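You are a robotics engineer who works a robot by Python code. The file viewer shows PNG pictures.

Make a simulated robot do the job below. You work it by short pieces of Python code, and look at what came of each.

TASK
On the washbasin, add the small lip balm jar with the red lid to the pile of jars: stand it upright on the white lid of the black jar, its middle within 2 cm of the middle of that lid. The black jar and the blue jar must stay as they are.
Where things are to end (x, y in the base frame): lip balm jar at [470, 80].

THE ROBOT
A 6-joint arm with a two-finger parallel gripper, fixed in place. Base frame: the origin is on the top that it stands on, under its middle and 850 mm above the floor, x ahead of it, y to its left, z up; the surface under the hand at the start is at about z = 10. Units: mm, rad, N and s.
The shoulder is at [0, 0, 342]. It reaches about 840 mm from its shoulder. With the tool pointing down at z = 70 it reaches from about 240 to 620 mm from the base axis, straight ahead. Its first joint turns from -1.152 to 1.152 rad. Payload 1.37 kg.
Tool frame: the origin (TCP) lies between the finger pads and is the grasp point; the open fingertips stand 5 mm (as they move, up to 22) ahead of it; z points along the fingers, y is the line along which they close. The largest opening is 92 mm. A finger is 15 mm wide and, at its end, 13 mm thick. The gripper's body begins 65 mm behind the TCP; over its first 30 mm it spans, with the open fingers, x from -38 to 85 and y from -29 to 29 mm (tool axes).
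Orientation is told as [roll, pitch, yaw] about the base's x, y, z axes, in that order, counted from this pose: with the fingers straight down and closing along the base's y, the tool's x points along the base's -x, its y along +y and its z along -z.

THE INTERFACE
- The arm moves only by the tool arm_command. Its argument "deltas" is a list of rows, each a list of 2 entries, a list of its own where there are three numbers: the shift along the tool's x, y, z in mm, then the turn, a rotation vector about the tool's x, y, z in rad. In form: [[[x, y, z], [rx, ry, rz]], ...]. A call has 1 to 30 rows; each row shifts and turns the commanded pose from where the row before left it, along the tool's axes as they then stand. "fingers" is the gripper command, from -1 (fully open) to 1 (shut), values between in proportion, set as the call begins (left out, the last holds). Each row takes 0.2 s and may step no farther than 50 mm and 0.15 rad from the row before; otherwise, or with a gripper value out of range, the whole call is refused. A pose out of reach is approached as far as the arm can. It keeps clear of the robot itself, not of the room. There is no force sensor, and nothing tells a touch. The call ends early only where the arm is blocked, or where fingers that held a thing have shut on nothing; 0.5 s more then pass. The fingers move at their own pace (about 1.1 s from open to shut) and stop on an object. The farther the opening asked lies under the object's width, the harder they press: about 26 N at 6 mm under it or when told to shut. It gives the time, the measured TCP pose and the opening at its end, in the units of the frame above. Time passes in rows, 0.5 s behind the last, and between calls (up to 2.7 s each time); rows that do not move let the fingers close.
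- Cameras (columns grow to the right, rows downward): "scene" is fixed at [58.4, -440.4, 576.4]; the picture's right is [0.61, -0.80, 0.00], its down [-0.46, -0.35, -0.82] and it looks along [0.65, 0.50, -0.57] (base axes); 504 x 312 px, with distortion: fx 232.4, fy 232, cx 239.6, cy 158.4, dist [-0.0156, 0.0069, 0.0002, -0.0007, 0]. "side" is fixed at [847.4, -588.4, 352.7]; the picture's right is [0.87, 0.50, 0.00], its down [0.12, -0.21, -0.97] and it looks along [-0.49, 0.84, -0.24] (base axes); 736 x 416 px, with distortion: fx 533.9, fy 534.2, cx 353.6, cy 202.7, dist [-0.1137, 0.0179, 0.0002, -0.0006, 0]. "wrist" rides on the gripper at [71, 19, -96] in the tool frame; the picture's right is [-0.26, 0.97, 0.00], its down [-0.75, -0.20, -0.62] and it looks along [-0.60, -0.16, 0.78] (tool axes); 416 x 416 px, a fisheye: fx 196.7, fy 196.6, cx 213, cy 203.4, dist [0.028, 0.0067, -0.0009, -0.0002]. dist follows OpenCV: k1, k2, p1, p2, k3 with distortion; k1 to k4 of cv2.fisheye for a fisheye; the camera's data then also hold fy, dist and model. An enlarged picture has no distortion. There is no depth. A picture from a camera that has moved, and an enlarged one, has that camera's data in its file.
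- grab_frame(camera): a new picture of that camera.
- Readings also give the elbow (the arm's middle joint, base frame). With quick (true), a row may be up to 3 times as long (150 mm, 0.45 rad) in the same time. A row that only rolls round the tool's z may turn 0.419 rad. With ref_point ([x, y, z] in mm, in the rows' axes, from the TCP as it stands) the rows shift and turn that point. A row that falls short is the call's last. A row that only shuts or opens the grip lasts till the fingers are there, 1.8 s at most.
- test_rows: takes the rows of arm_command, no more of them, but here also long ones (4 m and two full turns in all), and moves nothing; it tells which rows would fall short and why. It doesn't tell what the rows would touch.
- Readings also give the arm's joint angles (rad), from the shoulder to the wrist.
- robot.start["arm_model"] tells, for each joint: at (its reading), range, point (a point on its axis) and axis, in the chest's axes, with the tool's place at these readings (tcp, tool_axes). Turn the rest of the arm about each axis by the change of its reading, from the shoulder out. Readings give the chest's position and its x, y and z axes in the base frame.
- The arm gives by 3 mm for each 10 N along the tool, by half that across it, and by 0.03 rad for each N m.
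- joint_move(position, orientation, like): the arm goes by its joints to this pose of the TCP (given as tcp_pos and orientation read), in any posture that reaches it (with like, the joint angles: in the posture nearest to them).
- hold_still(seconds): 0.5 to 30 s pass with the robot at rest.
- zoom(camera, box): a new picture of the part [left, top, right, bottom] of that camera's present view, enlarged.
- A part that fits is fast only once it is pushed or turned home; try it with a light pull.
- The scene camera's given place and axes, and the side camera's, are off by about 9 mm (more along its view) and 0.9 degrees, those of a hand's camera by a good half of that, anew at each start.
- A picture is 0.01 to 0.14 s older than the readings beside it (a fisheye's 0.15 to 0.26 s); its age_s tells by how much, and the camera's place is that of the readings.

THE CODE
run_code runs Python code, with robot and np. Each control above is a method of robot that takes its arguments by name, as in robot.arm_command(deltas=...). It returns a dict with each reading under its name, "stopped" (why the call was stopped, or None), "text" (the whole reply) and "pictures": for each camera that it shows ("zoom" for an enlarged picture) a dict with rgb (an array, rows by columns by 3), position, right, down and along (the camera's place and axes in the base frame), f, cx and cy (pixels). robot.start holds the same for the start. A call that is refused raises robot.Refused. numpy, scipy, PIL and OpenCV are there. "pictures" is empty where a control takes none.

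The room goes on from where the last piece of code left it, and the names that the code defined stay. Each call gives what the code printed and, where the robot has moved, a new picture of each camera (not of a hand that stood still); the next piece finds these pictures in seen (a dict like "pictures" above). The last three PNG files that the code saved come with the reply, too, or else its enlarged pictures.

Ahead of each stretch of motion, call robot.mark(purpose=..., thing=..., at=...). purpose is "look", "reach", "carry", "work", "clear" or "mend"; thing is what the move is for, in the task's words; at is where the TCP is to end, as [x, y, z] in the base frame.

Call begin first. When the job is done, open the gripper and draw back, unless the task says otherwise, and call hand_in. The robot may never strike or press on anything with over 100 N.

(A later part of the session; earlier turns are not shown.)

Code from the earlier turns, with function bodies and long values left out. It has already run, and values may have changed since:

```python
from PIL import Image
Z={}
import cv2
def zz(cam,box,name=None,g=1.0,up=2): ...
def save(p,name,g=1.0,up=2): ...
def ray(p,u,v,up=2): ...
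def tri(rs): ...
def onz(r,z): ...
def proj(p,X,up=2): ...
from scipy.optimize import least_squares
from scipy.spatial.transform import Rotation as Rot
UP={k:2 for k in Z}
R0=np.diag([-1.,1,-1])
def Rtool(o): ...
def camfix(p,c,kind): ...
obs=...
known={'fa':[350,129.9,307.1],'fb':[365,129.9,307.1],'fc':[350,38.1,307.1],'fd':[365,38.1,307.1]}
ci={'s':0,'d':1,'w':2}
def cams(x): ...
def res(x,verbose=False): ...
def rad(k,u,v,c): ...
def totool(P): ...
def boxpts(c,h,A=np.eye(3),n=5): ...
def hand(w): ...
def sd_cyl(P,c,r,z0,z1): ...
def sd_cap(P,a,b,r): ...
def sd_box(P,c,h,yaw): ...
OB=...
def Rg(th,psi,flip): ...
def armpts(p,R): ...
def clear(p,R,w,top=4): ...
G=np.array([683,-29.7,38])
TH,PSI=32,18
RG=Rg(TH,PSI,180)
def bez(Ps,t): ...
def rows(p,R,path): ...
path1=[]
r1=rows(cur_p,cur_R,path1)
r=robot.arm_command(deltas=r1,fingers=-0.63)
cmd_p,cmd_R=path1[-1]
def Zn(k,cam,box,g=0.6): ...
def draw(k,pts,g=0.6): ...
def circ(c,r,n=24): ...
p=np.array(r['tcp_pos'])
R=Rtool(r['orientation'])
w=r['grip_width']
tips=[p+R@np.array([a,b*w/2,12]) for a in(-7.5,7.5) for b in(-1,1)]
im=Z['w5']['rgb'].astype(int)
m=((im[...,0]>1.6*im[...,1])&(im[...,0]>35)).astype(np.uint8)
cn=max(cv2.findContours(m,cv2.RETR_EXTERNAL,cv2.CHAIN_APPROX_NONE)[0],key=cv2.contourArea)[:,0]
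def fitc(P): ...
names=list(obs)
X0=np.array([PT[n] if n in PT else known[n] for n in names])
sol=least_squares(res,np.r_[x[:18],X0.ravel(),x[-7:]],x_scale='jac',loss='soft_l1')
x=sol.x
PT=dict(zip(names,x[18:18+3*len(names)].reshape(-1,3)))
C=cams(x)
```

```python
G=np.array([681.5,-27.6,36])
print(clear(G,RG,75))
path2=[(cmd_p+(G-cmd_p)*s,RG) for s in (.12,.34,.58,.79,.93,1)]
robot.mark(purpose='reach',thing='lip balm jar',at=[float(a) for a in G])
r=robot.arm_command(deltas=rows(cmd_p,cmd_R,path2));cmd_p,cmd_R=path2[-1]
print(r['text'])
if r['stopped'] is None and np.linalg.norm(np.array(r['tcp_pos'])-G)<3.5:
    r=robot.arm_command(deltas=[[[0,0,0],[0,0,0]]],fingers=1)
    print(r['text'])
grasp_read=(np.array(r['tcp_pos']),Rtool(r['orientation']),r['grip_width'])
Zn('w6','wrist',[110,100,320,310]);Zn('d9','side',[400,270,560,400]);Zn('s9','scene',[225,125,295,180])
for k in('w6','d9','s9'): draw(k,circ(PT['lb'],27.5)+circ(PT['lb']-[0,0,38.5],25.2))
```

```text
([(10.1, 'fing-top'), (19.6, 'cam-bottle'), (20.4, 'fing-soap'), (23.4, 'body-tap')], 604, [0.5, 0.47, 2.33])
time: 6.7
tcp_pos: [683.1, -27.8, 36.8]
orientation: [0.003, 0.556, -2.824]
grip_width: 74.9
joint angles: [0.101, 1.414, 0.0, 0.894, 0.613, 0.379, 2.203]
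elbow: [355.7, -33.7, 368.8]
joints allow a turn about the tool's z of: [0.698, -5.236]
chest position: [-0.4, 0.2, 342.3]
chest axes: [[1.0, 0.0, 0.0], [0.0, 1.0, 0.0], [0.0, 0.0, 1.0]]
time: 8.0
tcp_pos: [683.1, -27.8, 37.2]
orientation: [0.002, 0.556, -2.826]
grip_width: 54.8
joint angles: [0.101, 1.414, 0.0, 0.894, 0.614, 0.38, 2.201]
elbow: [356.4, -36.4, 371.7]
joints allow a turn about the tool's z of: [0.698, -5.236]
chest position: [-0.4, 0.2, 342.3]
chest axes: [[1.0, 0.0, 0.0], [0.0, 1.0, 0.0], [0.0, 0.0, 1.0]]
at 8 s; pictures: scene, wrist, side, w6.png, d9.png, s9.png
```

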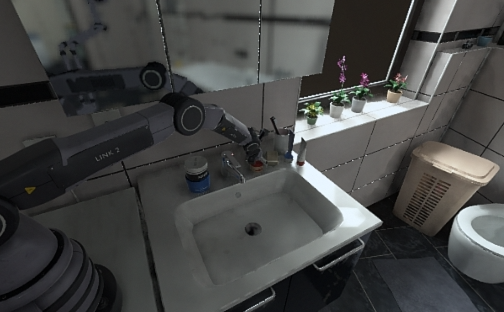

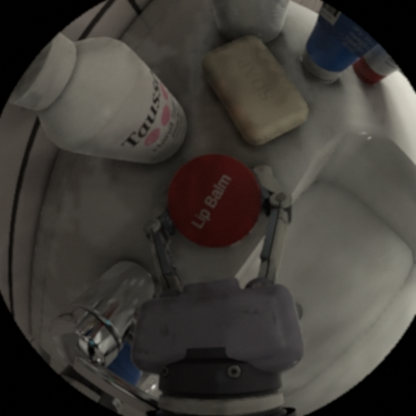

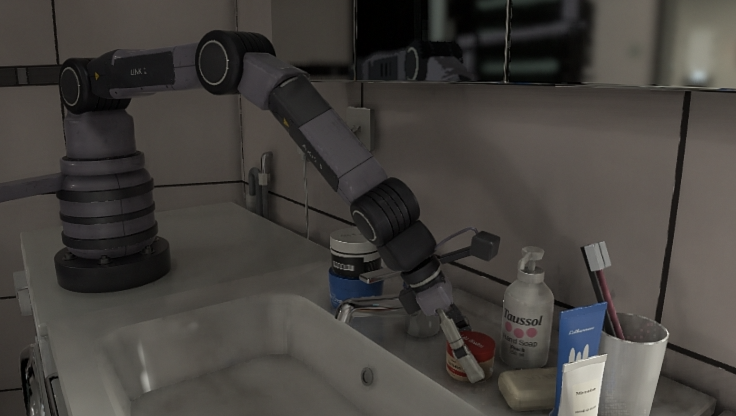

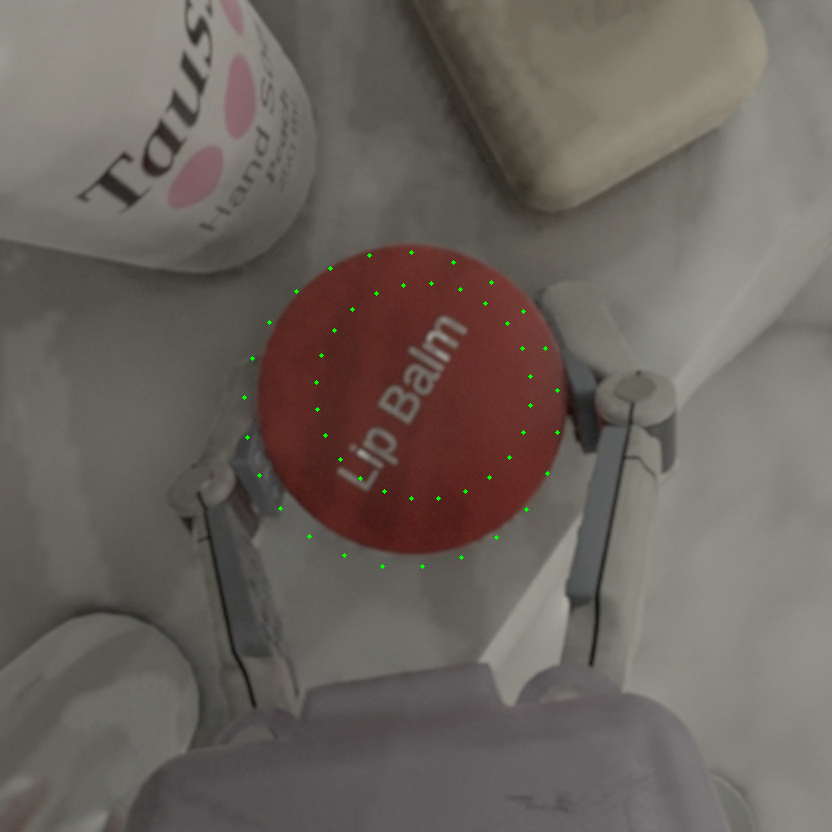

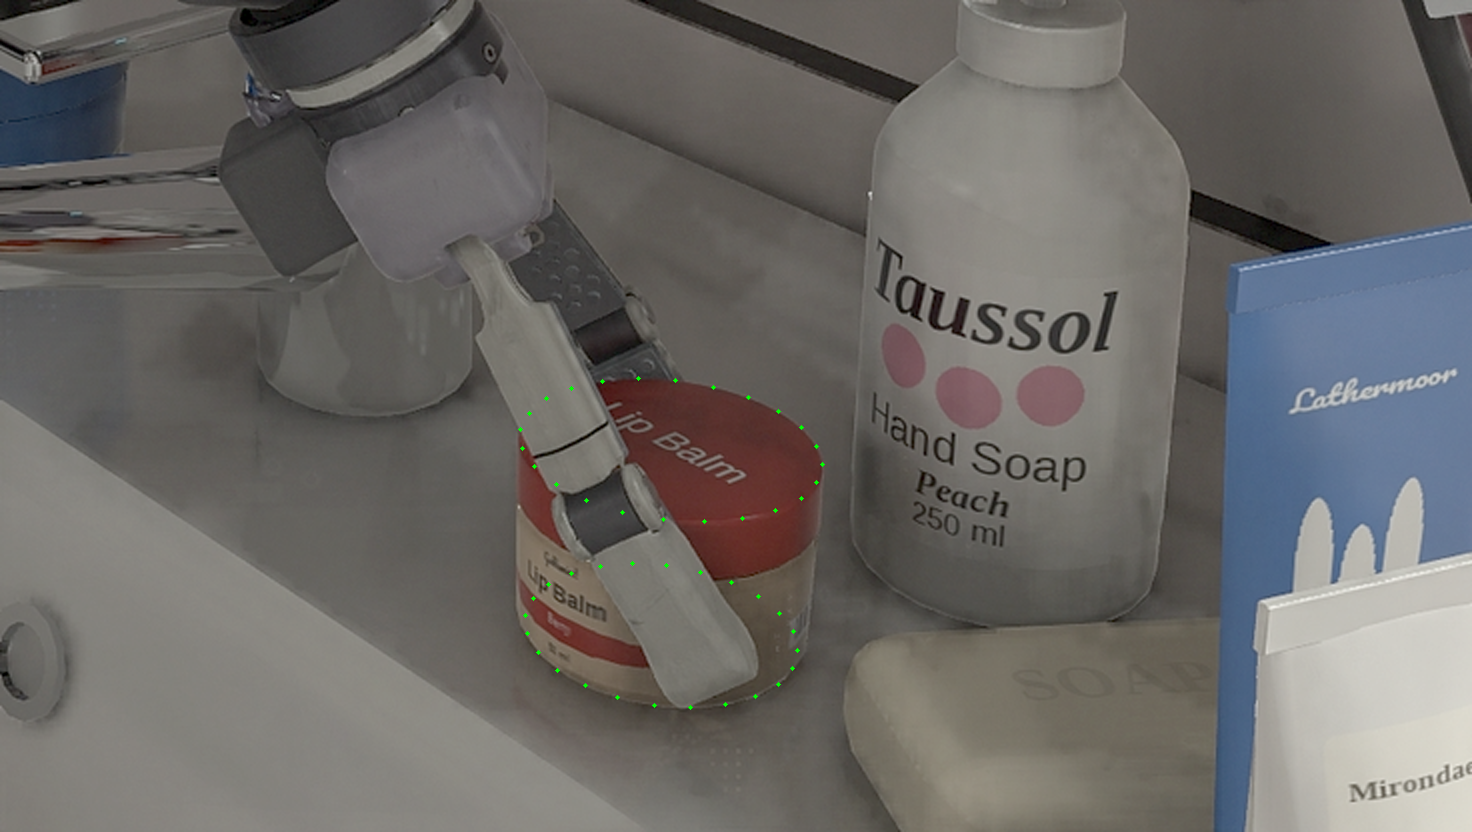

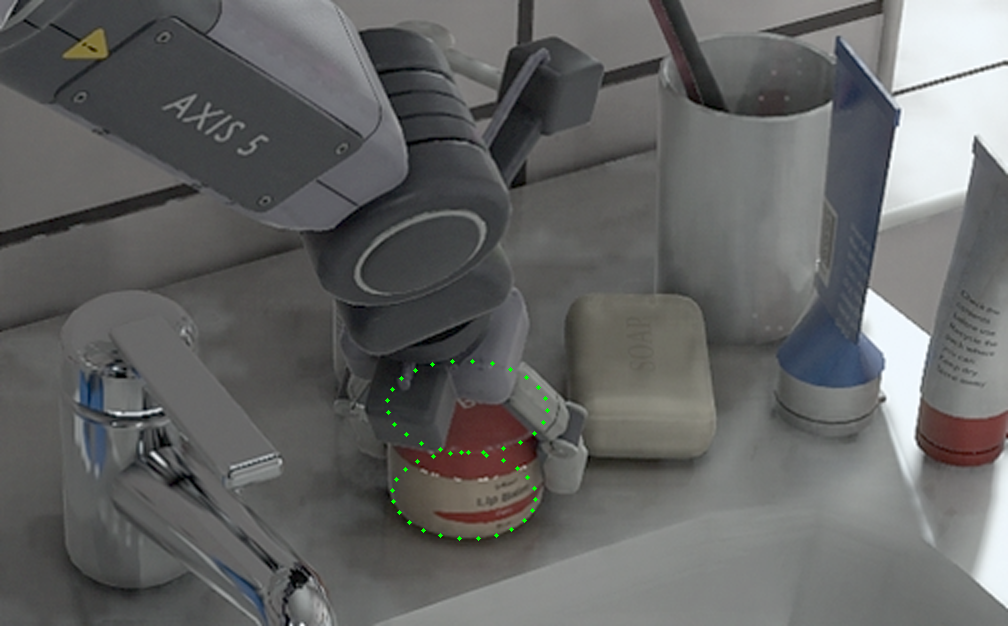

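```python
AM=robot.start['arm_model']
def fk(q):
    R=np.eye(3);t=np.zeros(3)
    for i in range(7):
        a=np.array(AM['axis'][i]);c=np.array(AM['point'][i])
        Ri=Rot.from_rotvec(a*(q[i]-AM['at'][i])).as_matrix()
        t=t+R@(c-Ri@c);R=R@Ri
    return R@np.array(AM['tcp'])+t+[0,0,342.3],R@R0
def ik(p,R,q0):
    def f(q):
        a,b=fk(q);return np.r_[a-p,200*Rot.from_matrix(b@R.T).as_rotvec(),q[2]]
    return least_squares(f,q0).x
HOV=np.array([469,81.5,159])
N=22
wts=np.array([.3,.6,.85]+[1]*(N-7)+[.9,.75,.5,.25]);S=np.cumsum(wts)/wts.sum()
cp=[G,G+[-5,-3,110],[660,-60,215],[540,-20,160],[474,70,185],HOV]
tt=np.linspace(0,1,400);PP=np.array([bez(cp,t) for t in tt]);L=np.r_[0,np.cumsum(np.linalg.norm(np.diff(PP,axis=0),axis=1))]
PS2=45
path3=[(bez(cp,np.interp(s*L[-1],L,tt)),Rg(TH,PSI+(PS2-PSI)*(3*s*s-2*s**3),180)) for s in S]
q=np.array(r['joint angles'])
for p,R in path3:
    q=ik(p,R,q)
    J=np.array(circ(p-[0,0,26],28)+circ(p-[0,0,26],14)+circ(p+[0,0,13],28)+circ(p,28))
    print(p,clear(p,R,55,2)[0],min((round(float(f(J).min()),1),n) for n,f in OB.items()),[round(float(a),2) for a in q[4:]])
print(robot.test_rows(deltas=rows(cmd_p,cmd_R,path3))['text'])
```

```text
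[681.2 -27.8  41.5] [(11.1, 'fing-top'), (17.2, 'fing-soap')] (3.5, 'top') [0.63, 0.38, 2.19]
[680.6 -28.3  52.5] [(18.6, 'fing-soap'), (22.0, 'fing-top')] (14.5, 'top') [0.62, 0.38, 2.19]
[679.3 -29.3  68. ] [(25.4, 'fing-bottle'), (28.0, 'fing-soap')] (19.8, 'soap') [0.62, 0.39, 2.18]
[677.1 -30.8  86.1] [(28.7, 'fing-bottle'), (40.3, 'fing-tap')] (25.0, 'bottle') [0.63, 0.41, 2.16]
[673.5 -32.5 104.1] [(33.4, 'fing-bottle'), (42.0, 'fing-tap')] (28.7, 'bottle') [0.64, 0.42, 2.13]
[667.9 -34.1 121.5] [(40.0, 'fing-bottle'), (45.2, 'fing-tap')] (32.5, 'bottle') [0.65, 0.44, 2.09]
[659.6 -35.1 137.8] [(45.8, 'fing-tap'), (49.5, 'fing-bottle')] (39.1, 'bottle') [0.68, 0.46, 2.03]
[647.9 -34.6 151.8] [(42.7, 'fing-tap'), (47.0, 'cam-cab')] (48.2, 'tap') [0.72, 0.46, 1.96]
[633.2 -32.2 162.5] [(41.4, 'cam-cab'), (42.3, 'fing-tap')] (42.7, 'tap') [0.78, 0.46, 1.86]
[616.9 -27.6 169.5] [(39.0, 'cam-cab'), (41.0, 'fing-tap')] (35.2, 'tap') [0.85, 0.45, 1.76]
[600.2 -21.3 173.6] [(37.8, 'cam-cab'), (39.4, 'fing-tap')] (31.0, 'tap') [0.92, 0.45, 1.65]
[583.6 -13.7 175.7] [(36.5, 'cam-cab'), (40.9, 'fing-tap')] (30.9, 'tap') [0.99, 0.44, 1.54]
[567.4  -5.1 176.6] [(34.7, 'cam-cab'), (46.0, 'fing-tap')] (31.4, 'tap') [1.06, 0.43, 1.44]
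[551.7   4.4 176.7] [(32.4, 'cam-cab'), (40.9, 'fing-tap')] (31.9, 'tap') [1.14, 0.43, 1.33]
[536.6  14.7 176.2] [(29.5, 'cam-cab'), (39.6, 'fing-pile')] (33.2, 'tap') [1.22, 0.42, 1.23]
[521.9  25.8 175.2] [(26.3, 'cam-cab'), (36.8, 'fing-pile')] (29.8, 'pile') [1.3, 0.41, 1.14]
[507.9  37.6 174. ] [(23.1, 'cam-cab'), (35.5, 'fing-pile')] (28.0, 'pile') [1.38, 0.41, 1.04]
[494.6  50.1 172.3] [(20.5, 'cam-cab'), (33.8, 'fing-pile')] (26.3, 'pile') [1.47, 0.4, 0.94]
[483.4  62.  170. ] [(20.1, 'cam-cab'), (31.6, 'fing-pile')] (24.0, 'pile') [1.57, 0.39, 0.86]
[474.9  72.4 166.8] [(22.5, 'cam-cab'), (28.4, 'fing-pile')] (20.8, 'pile') [1.66, 0.39, 0.78]
[470.4  79.  162.6] [(24.1, 'fing-pile'), (25.9, 'cam-cab')] (16.6, 'pile') [1.73, 0.38, 0.72]
[469.   81.5 159. ] [(20.6, 'fing-pile'), (29.3, 'cam-cab')] (13.0, 'pile') [1.76, 0.38, 0.68]
every row is in reach
at 8 s; pictures: scene, wrist, side
```

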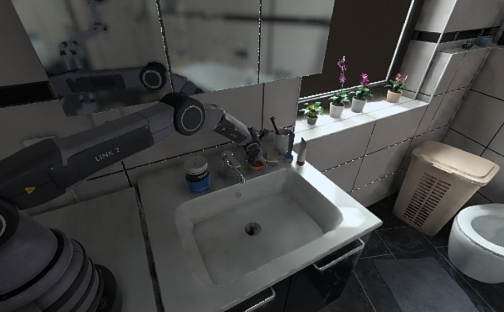

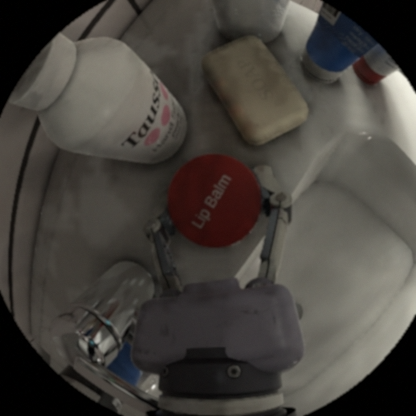

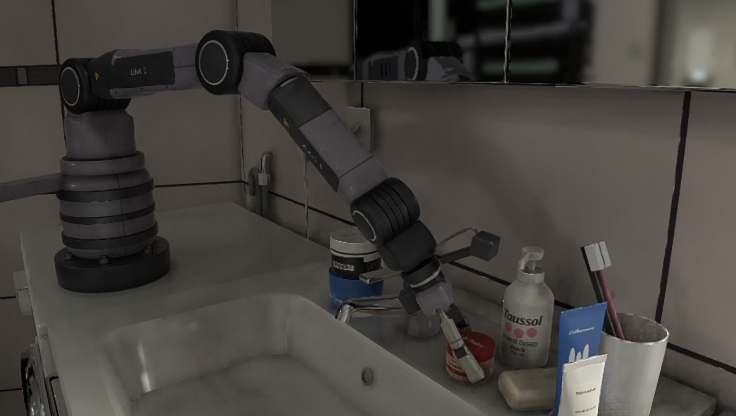

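```python
PS2=42
cp=[G,G+[-5,-3,110],[660,-60,215],[540,-20,160],[474,70,179],HOV]
PP=np.array([bez(cp,t) for t in tt]);L=np.r_[0,np.cumsum(np.linalg.norm(np.diff(PP,axis=0),axis=1))]
N=19
wts=np.array([.3,.6,.85]+[1]*(N-7)+[.9,.75,.5,.25]);S=np.cumsum(wts)/wts.sum()
path3=[(bez(cp,np.interp(s*L[-1],L,tt)),Rg(TH,PSI+(PS2-PSI)*(3*s*s-2*s**3),180)) for s in S]
robot.mark(purpose='carry',thing='lip balm jar',at=[469,81.5,144])
r=robot.arm_command(deltas=rows(cmd_p,cmd_R,path3));cmd_p,cmd_R=path3[-1]
print(r['text'])
p=np.array(r['tcp_pos']);R=Rtool(r['orientation'])
gp,gR,_=grasp_read
def mv(P): return [p+R@gR.T@(a-gp) for a in P]
Zn('w7','wrist',[110,100,320,310]);Zn('da','side',[300,170,420,280]);Zn('sa','scene',[160,130,230,190])
for k in('w7','da','sa'): draw(k,mv(circ(PT['lb'],27.5)+circ(PT['lb']-[0,0,38.5],25.2))+circ(PT['hc'],38.5,36))
print(mv([PT['lb'],PT['lb']-[0,0,38.5]]))
```

```text
time: 12.2
tcp_pos: [468.3, 82.5, 160.2]
orientation: [0.002, 0.552, -2.409]
grip_width: 54.8
joint angles: [-0.037, 0.763, 0.0, 2.039, 1.859, 0.356, 0.646]
elbow: [269.2, 5.9, 578.7]
joints allow a turn about the tool's z of: [2.269, -3.665]
chest position: [-0.4, 0.2, 342.3]
chest axes: [[1.0, 0.0, 0.0], [0.0, 1.0, 0.0], [0.0, 0.0, 1.0]]
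[array([467.1,  82.6, 172.9]), array([467. ,  82.5, 134.4])]
at 12 s; pictures: scene, wrist, side, w7.png, da.png, sa.png
```

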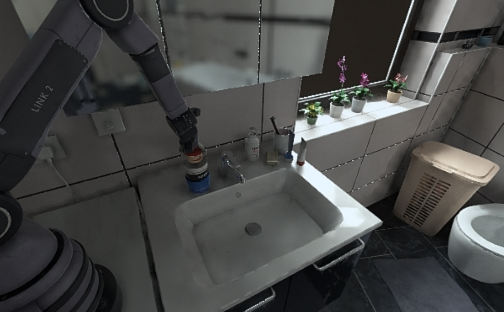

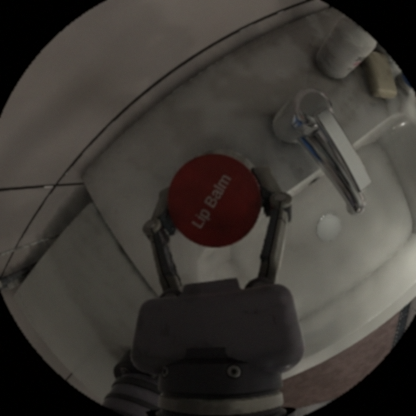

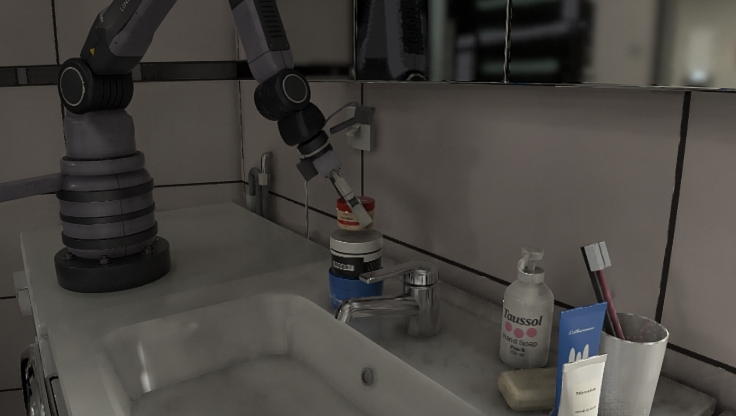

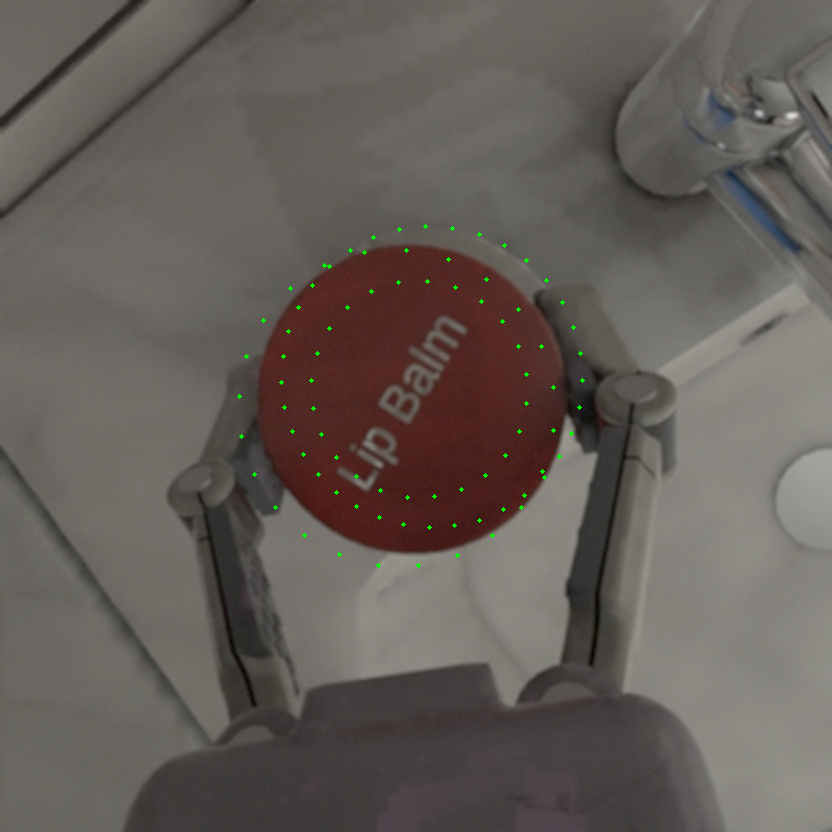

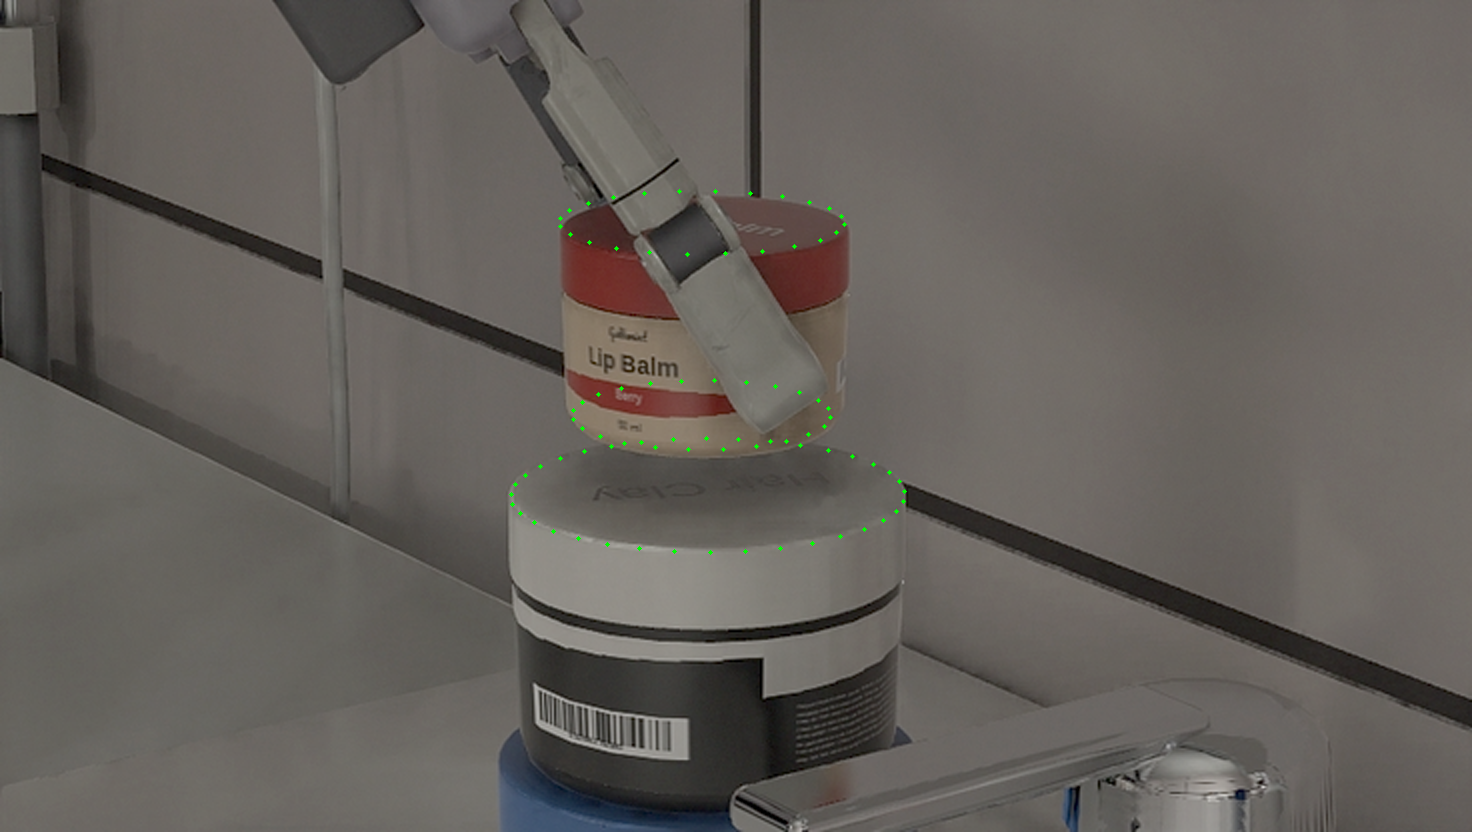

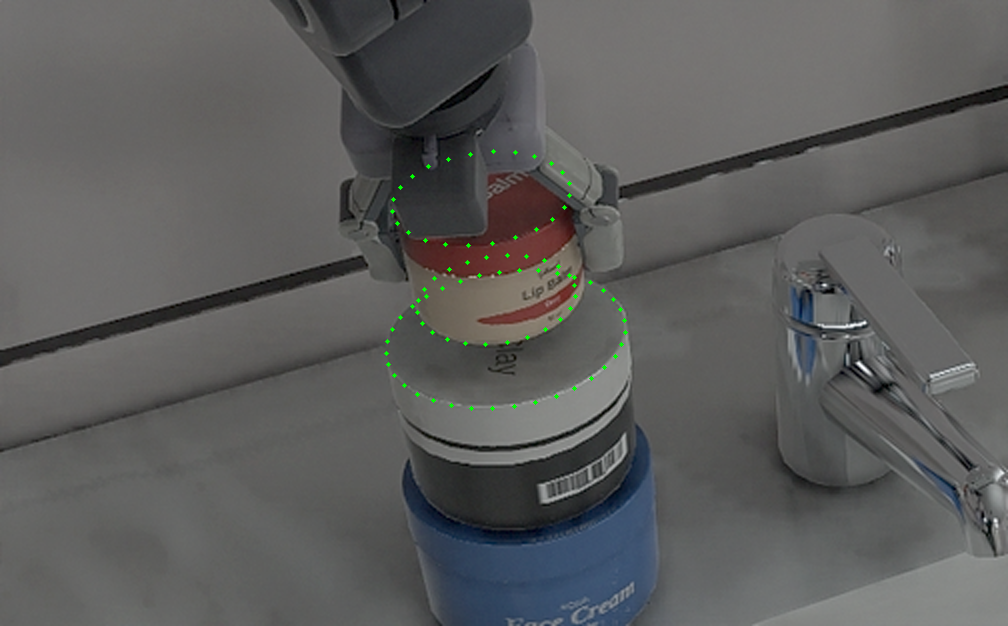

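```python
PL=cmd_p+np.array([0.8,0.3,-14.8])
path4=[(cmd_p+(PL-cmd_p)*s,cmd_R) for s in (.3,.62,.86,1)]
r=robot.arm_command(deltas=rows(cmd_p,cmd_R,path4));cmd_p,cmd_R=path4[-1]
print(r['text'],cmd_p)
p=np.array(r['tcp_pos']);R=Rtool(r['orientation'])
Zn('w8','wrist',[110,100,320,310]);Zn('db','side',[300,170,420,280]);Zn('sb','scene',[160,130,230,190])
for k in('w8','db','sb'): draw(k,circ(PT['hc']+[0,0,39.3],27.5,12)+circ(PT['hc']+[0,0,.8],25.2,12)+circ(PT['hc']+[0,0,.8],38.5,18))
```

```text
time: 13.3
tcp_pos: [471.3, 82.2, 146.8]
orientation: [0.003, 0.562, -2.406]
grip_width: 54.8
joint angles: [-0.035, 0.801, 0.0, 2.03, 1.939, 0.374, 0.56]
elbow: [280.4, 9.5, 568.2]
joints allow a turn about the tool's z of: [2.443, -3.491]
chest position: [-0.4, 0.2, 342.3]
chest axes: [[1.0, 0.0, 0.0001], [0.0, 1.0, 0.0], [-0.0001, 0.0, 1.0]] [469.8  81.8 144.2]
at 13 s; pictures: scene, wrist, side, w8.png, db.png, sb.png
```

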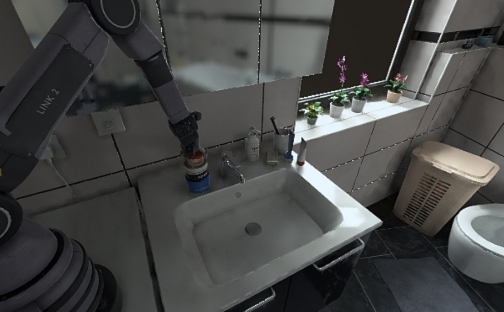

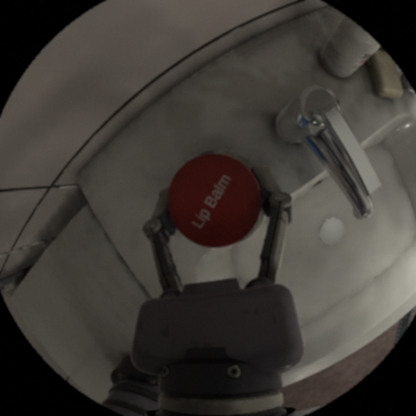

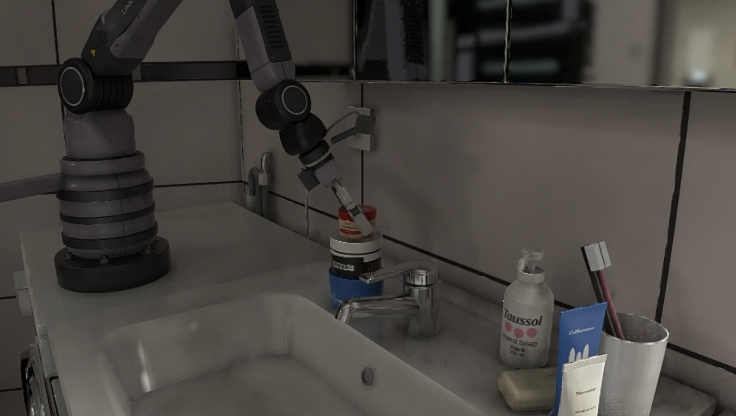

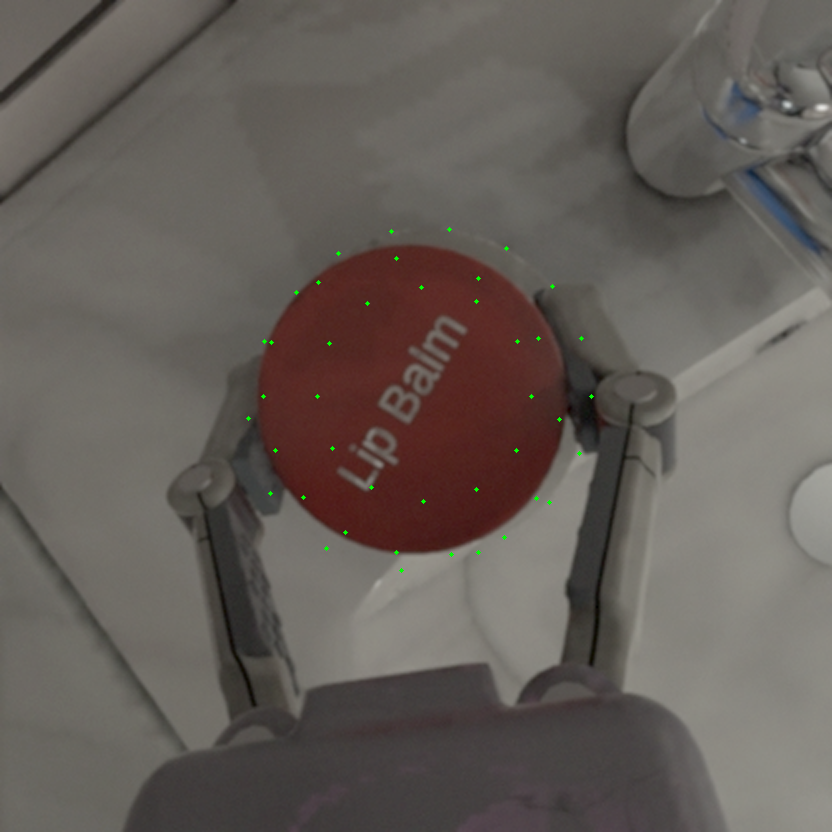

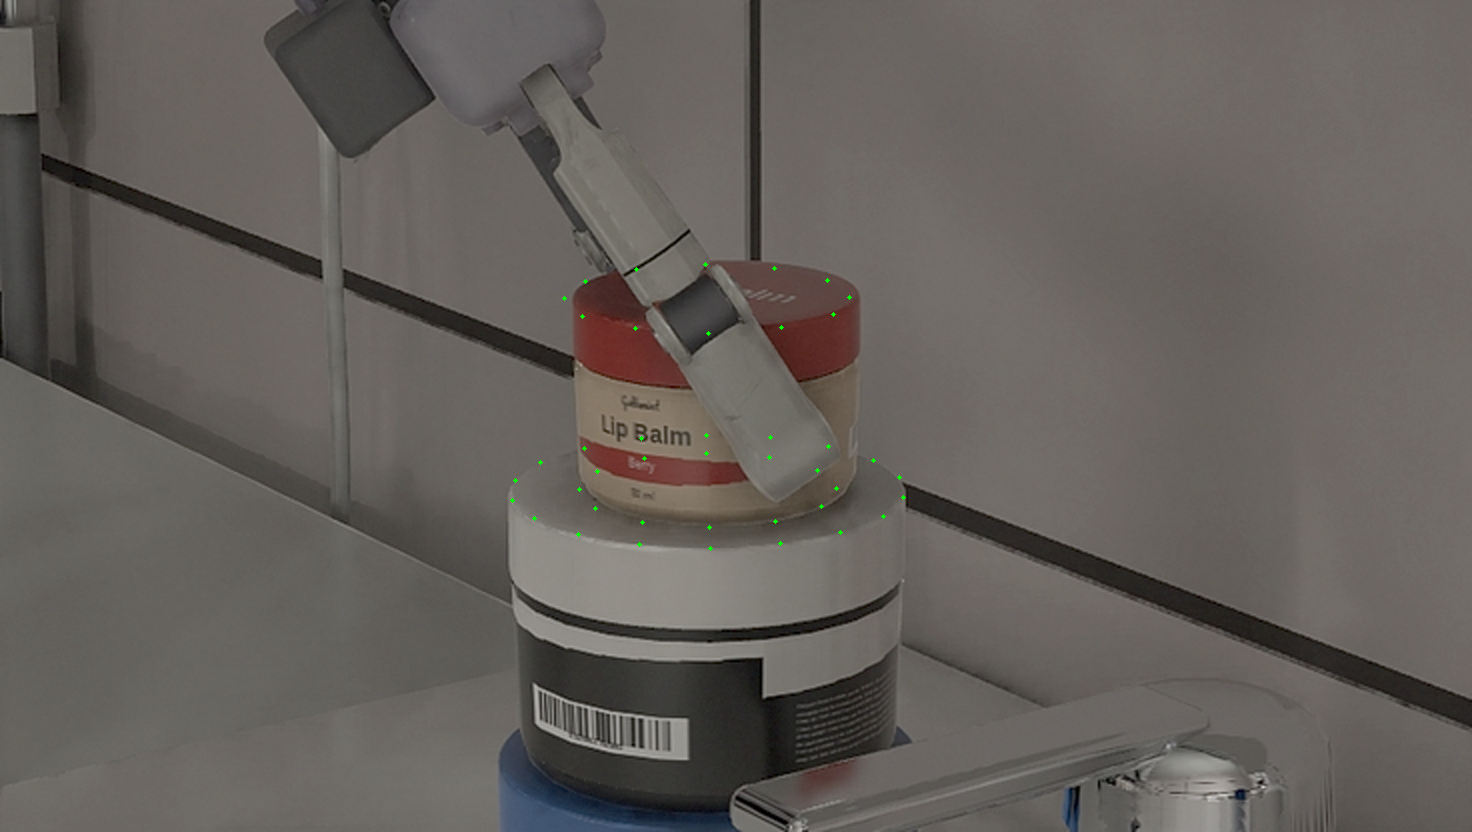

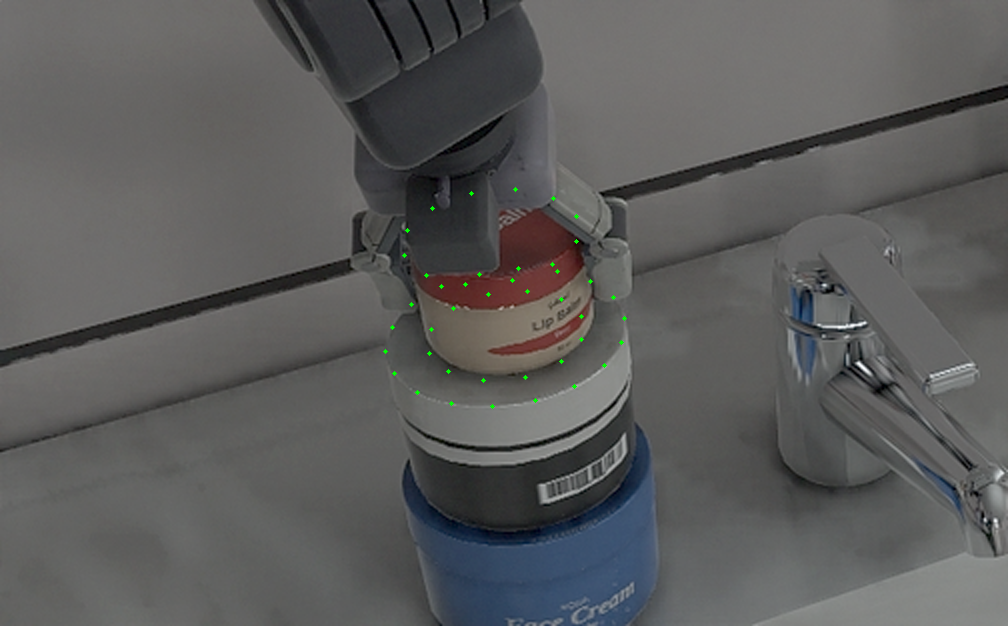

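```python
h=np.array([np.cos(np.radians(PS2)),np.sin(np.radians(PS2)),0])
END=cmd_p-h*105+[0,0,70]
path5=[(cmd_p+(END-cmd_p)*s,cmd_R) for s in (.07,.2,.38,.58,.77,.92,1)]
cl=[clear(a,b,88,2) for a,b in path5]
for c in cl: print(c)
t=robot.test_rows(deltas=rows(cmd_p,cmd_R,path5))['text'];print(t)
assert 'every row' in t and min(v for c in cl for v,n in c[0] if 'cab' in n)>20
robot.mark(purpose='clear',thing='lip balm jar',at=[float(a) for a in END])
r=robot.arm_command(deltas=[[[0,0,0],[0,0,0]]],fingers=-1)
print(r['text'])
assert r['grip_width']>80
r=robot.arm_command(deltas=rows(cmd_p,cmd_R,path5));cmd_p,cmd_R=path5[-1]
print(r['text'])
Zn('dc','side',[300,170,420,280]);Zn('sc','scene',[160,130,230,190]);Zn('dd','side',[300,180,680,416])
for k in('dc','sc'): draw(k,circ(PT['hc']+[0,0,39.3],27.5,12)+circ(PT['hc']+[0,0,.8],38.5,18))
draw('dd',[PT[n] for n in('pump','noz','bt1','bt2','wt1','wt2','lev1','lev2')])
```

```text
([(19.5, 'fing-pile'), (40.0, 'cam-cab')], 389, [1.66, 0.36, 0.84])
([(29.3, 'fing-pile'), (34.1, 'cam-cab')], 378, [1.65, 0.36, 0.83])
([(36.3, 'cam-cab'), (44.9, 'fing-pile')], 364, [1.63, 0.38, 0.82])
([(50.9, 'cam-cab'), (64.9, 'fing-pile')], 349, [1.59, 0.4, 0.82])
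([(69.1, 'cam-cab'), (85.5, 'fing-pile')], 336, [1.54, 0.41, 0.83])
([(83.7, 'cam-cab'), (102.2, 'fing-pile')], 327, [1.49, 0.43, 0.85])
([(91.5, 'cam-cab'), (111.2, 'fing-pile')], 323, [1.45, 0.44, 0.87])
every row is in reach
time: 14.3
tcp_pos: [471.5, 82.2, 143.4]
orientation: [0.003, 0.562, -2.408]
grip_width: 92.0
joint angles: [-0.035, 0.806, 0.0, 2.028, 1.948, 0.375, 0.55]
elbow: [283.0, 9.9, 568.5]
joints allow a turn about the tool's z of: [2.443, -3.491]
chest position: [-0.4, 0.2, 342.3]
chest axes: [[1.0, 0.0, 0.0], [0.0, 1.0, 0.0], [0.0, 0.0, 1.0]]
time: 16.1
tcp_pos: [392.5, 11.0, 214.0]
orientation: [0.003, 0.562, -2.408]
grip_width: 92.0
joint angles: [0.183, 0.522, 0.0, 2.311, 1.696, 0.438, 0.597]
elbow: [203.3, -37.4, 637.8]
joints allow a turn about the tool's z of: [2.269, -3.491]
chest position: [-0.4, 0.2, 342.3]
chest axes: [[1.0, 0.0, 0.0], [0.0, 1.0, 0.0], [0.0, 0.0, 1.0]]
at 16 s; pictures: scene, wrist, side, dc.png, sc.png, dd.png
```

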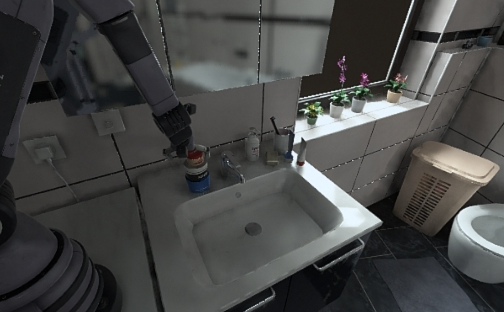

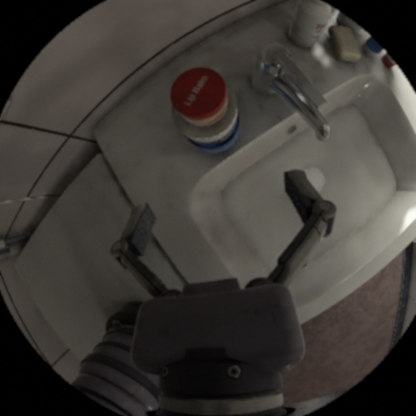

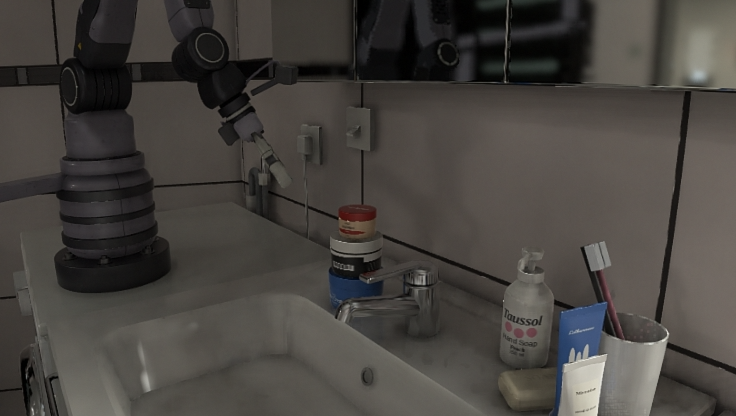

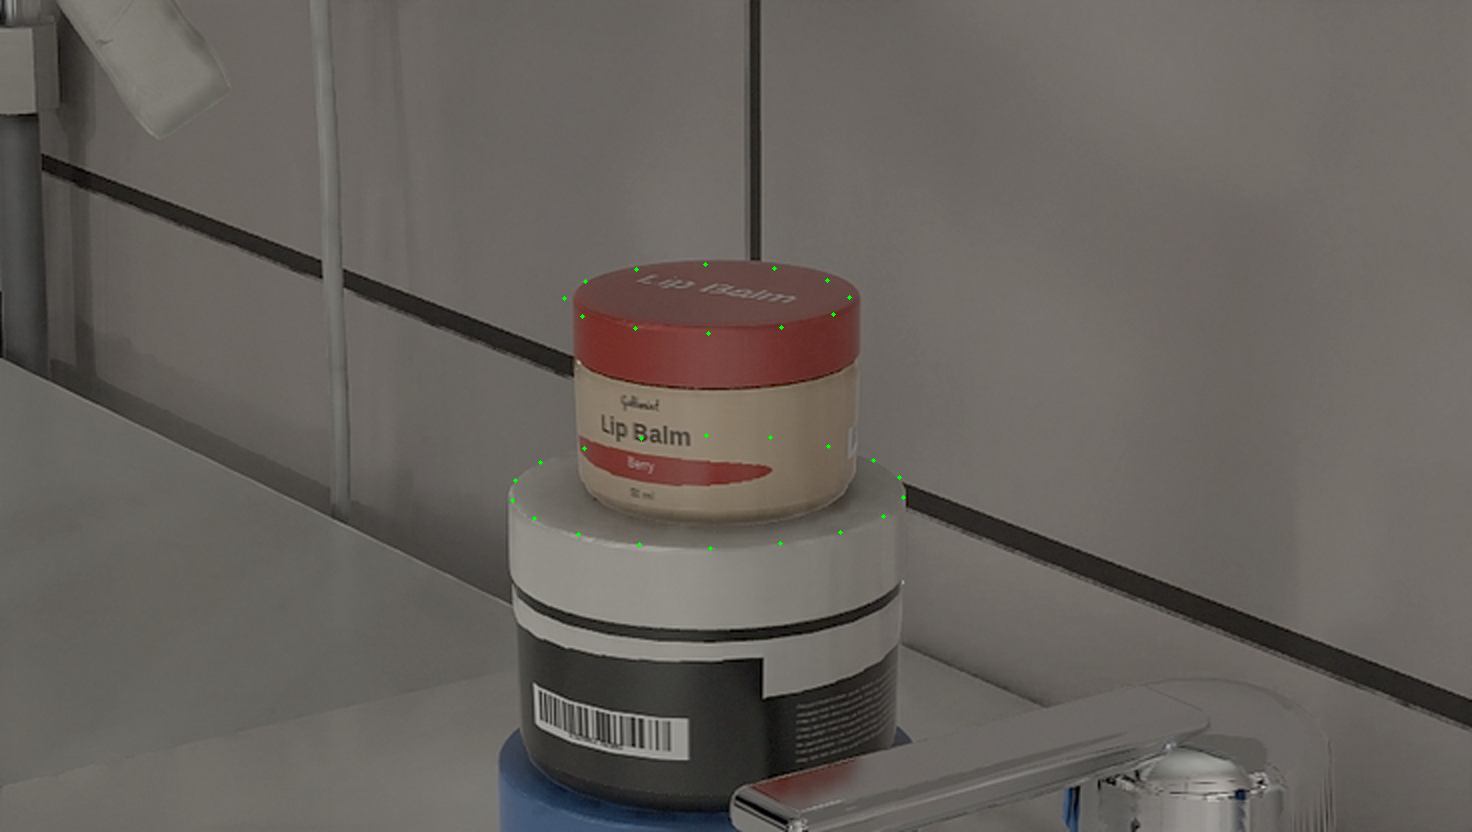

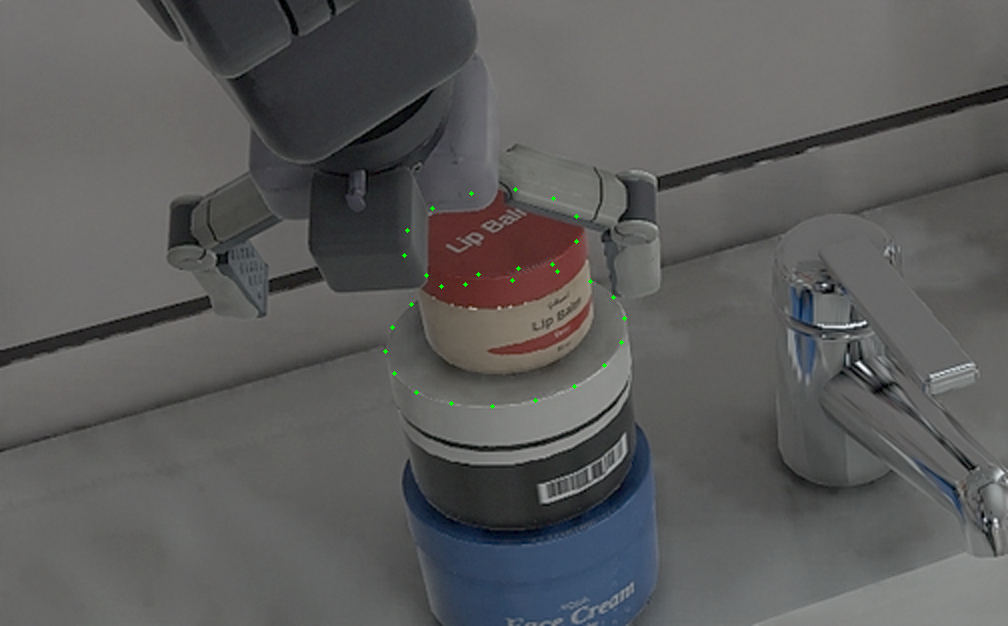

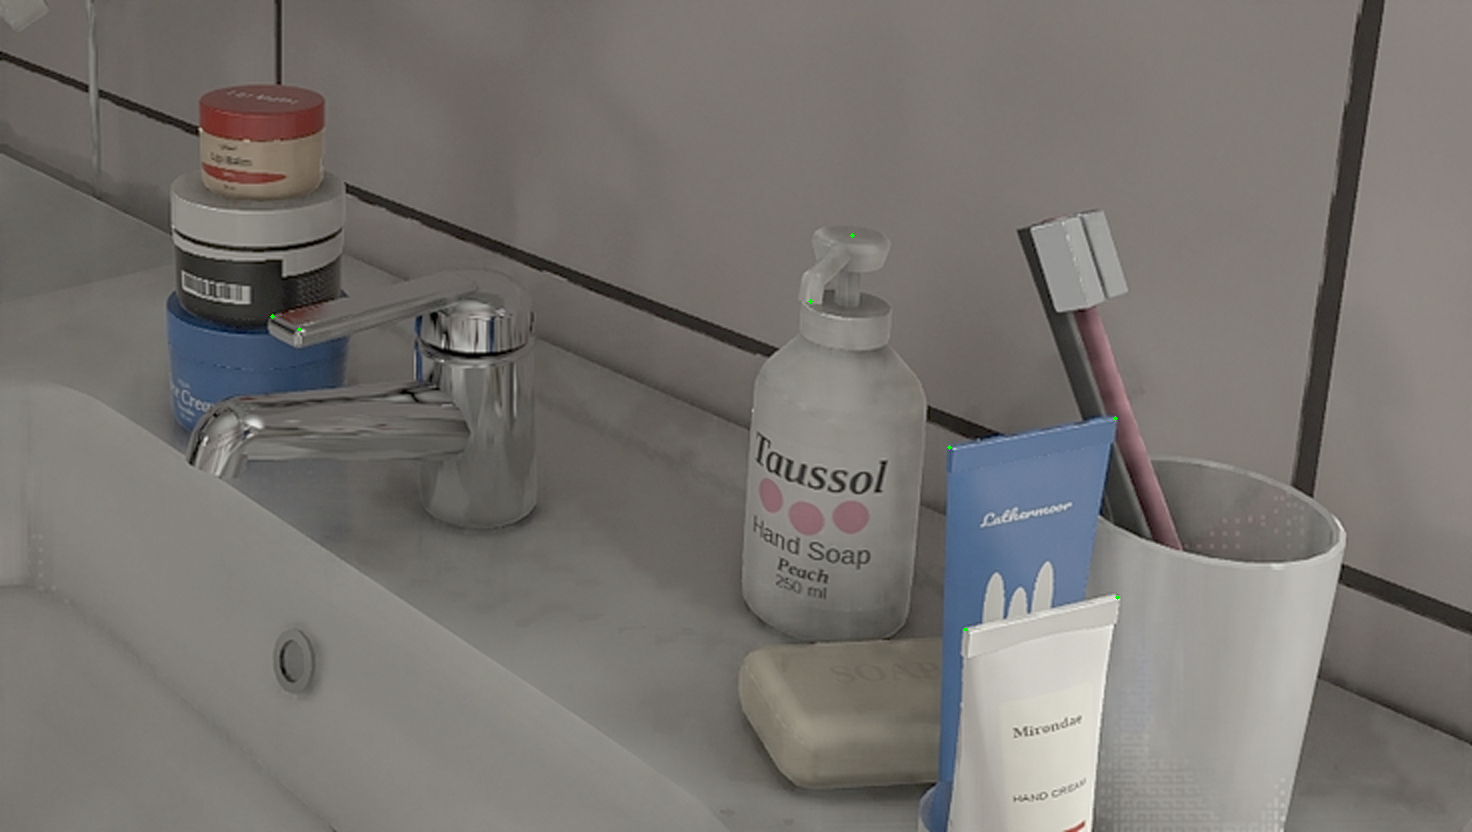

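Request:
hand_in()

```text
Handed in.
```

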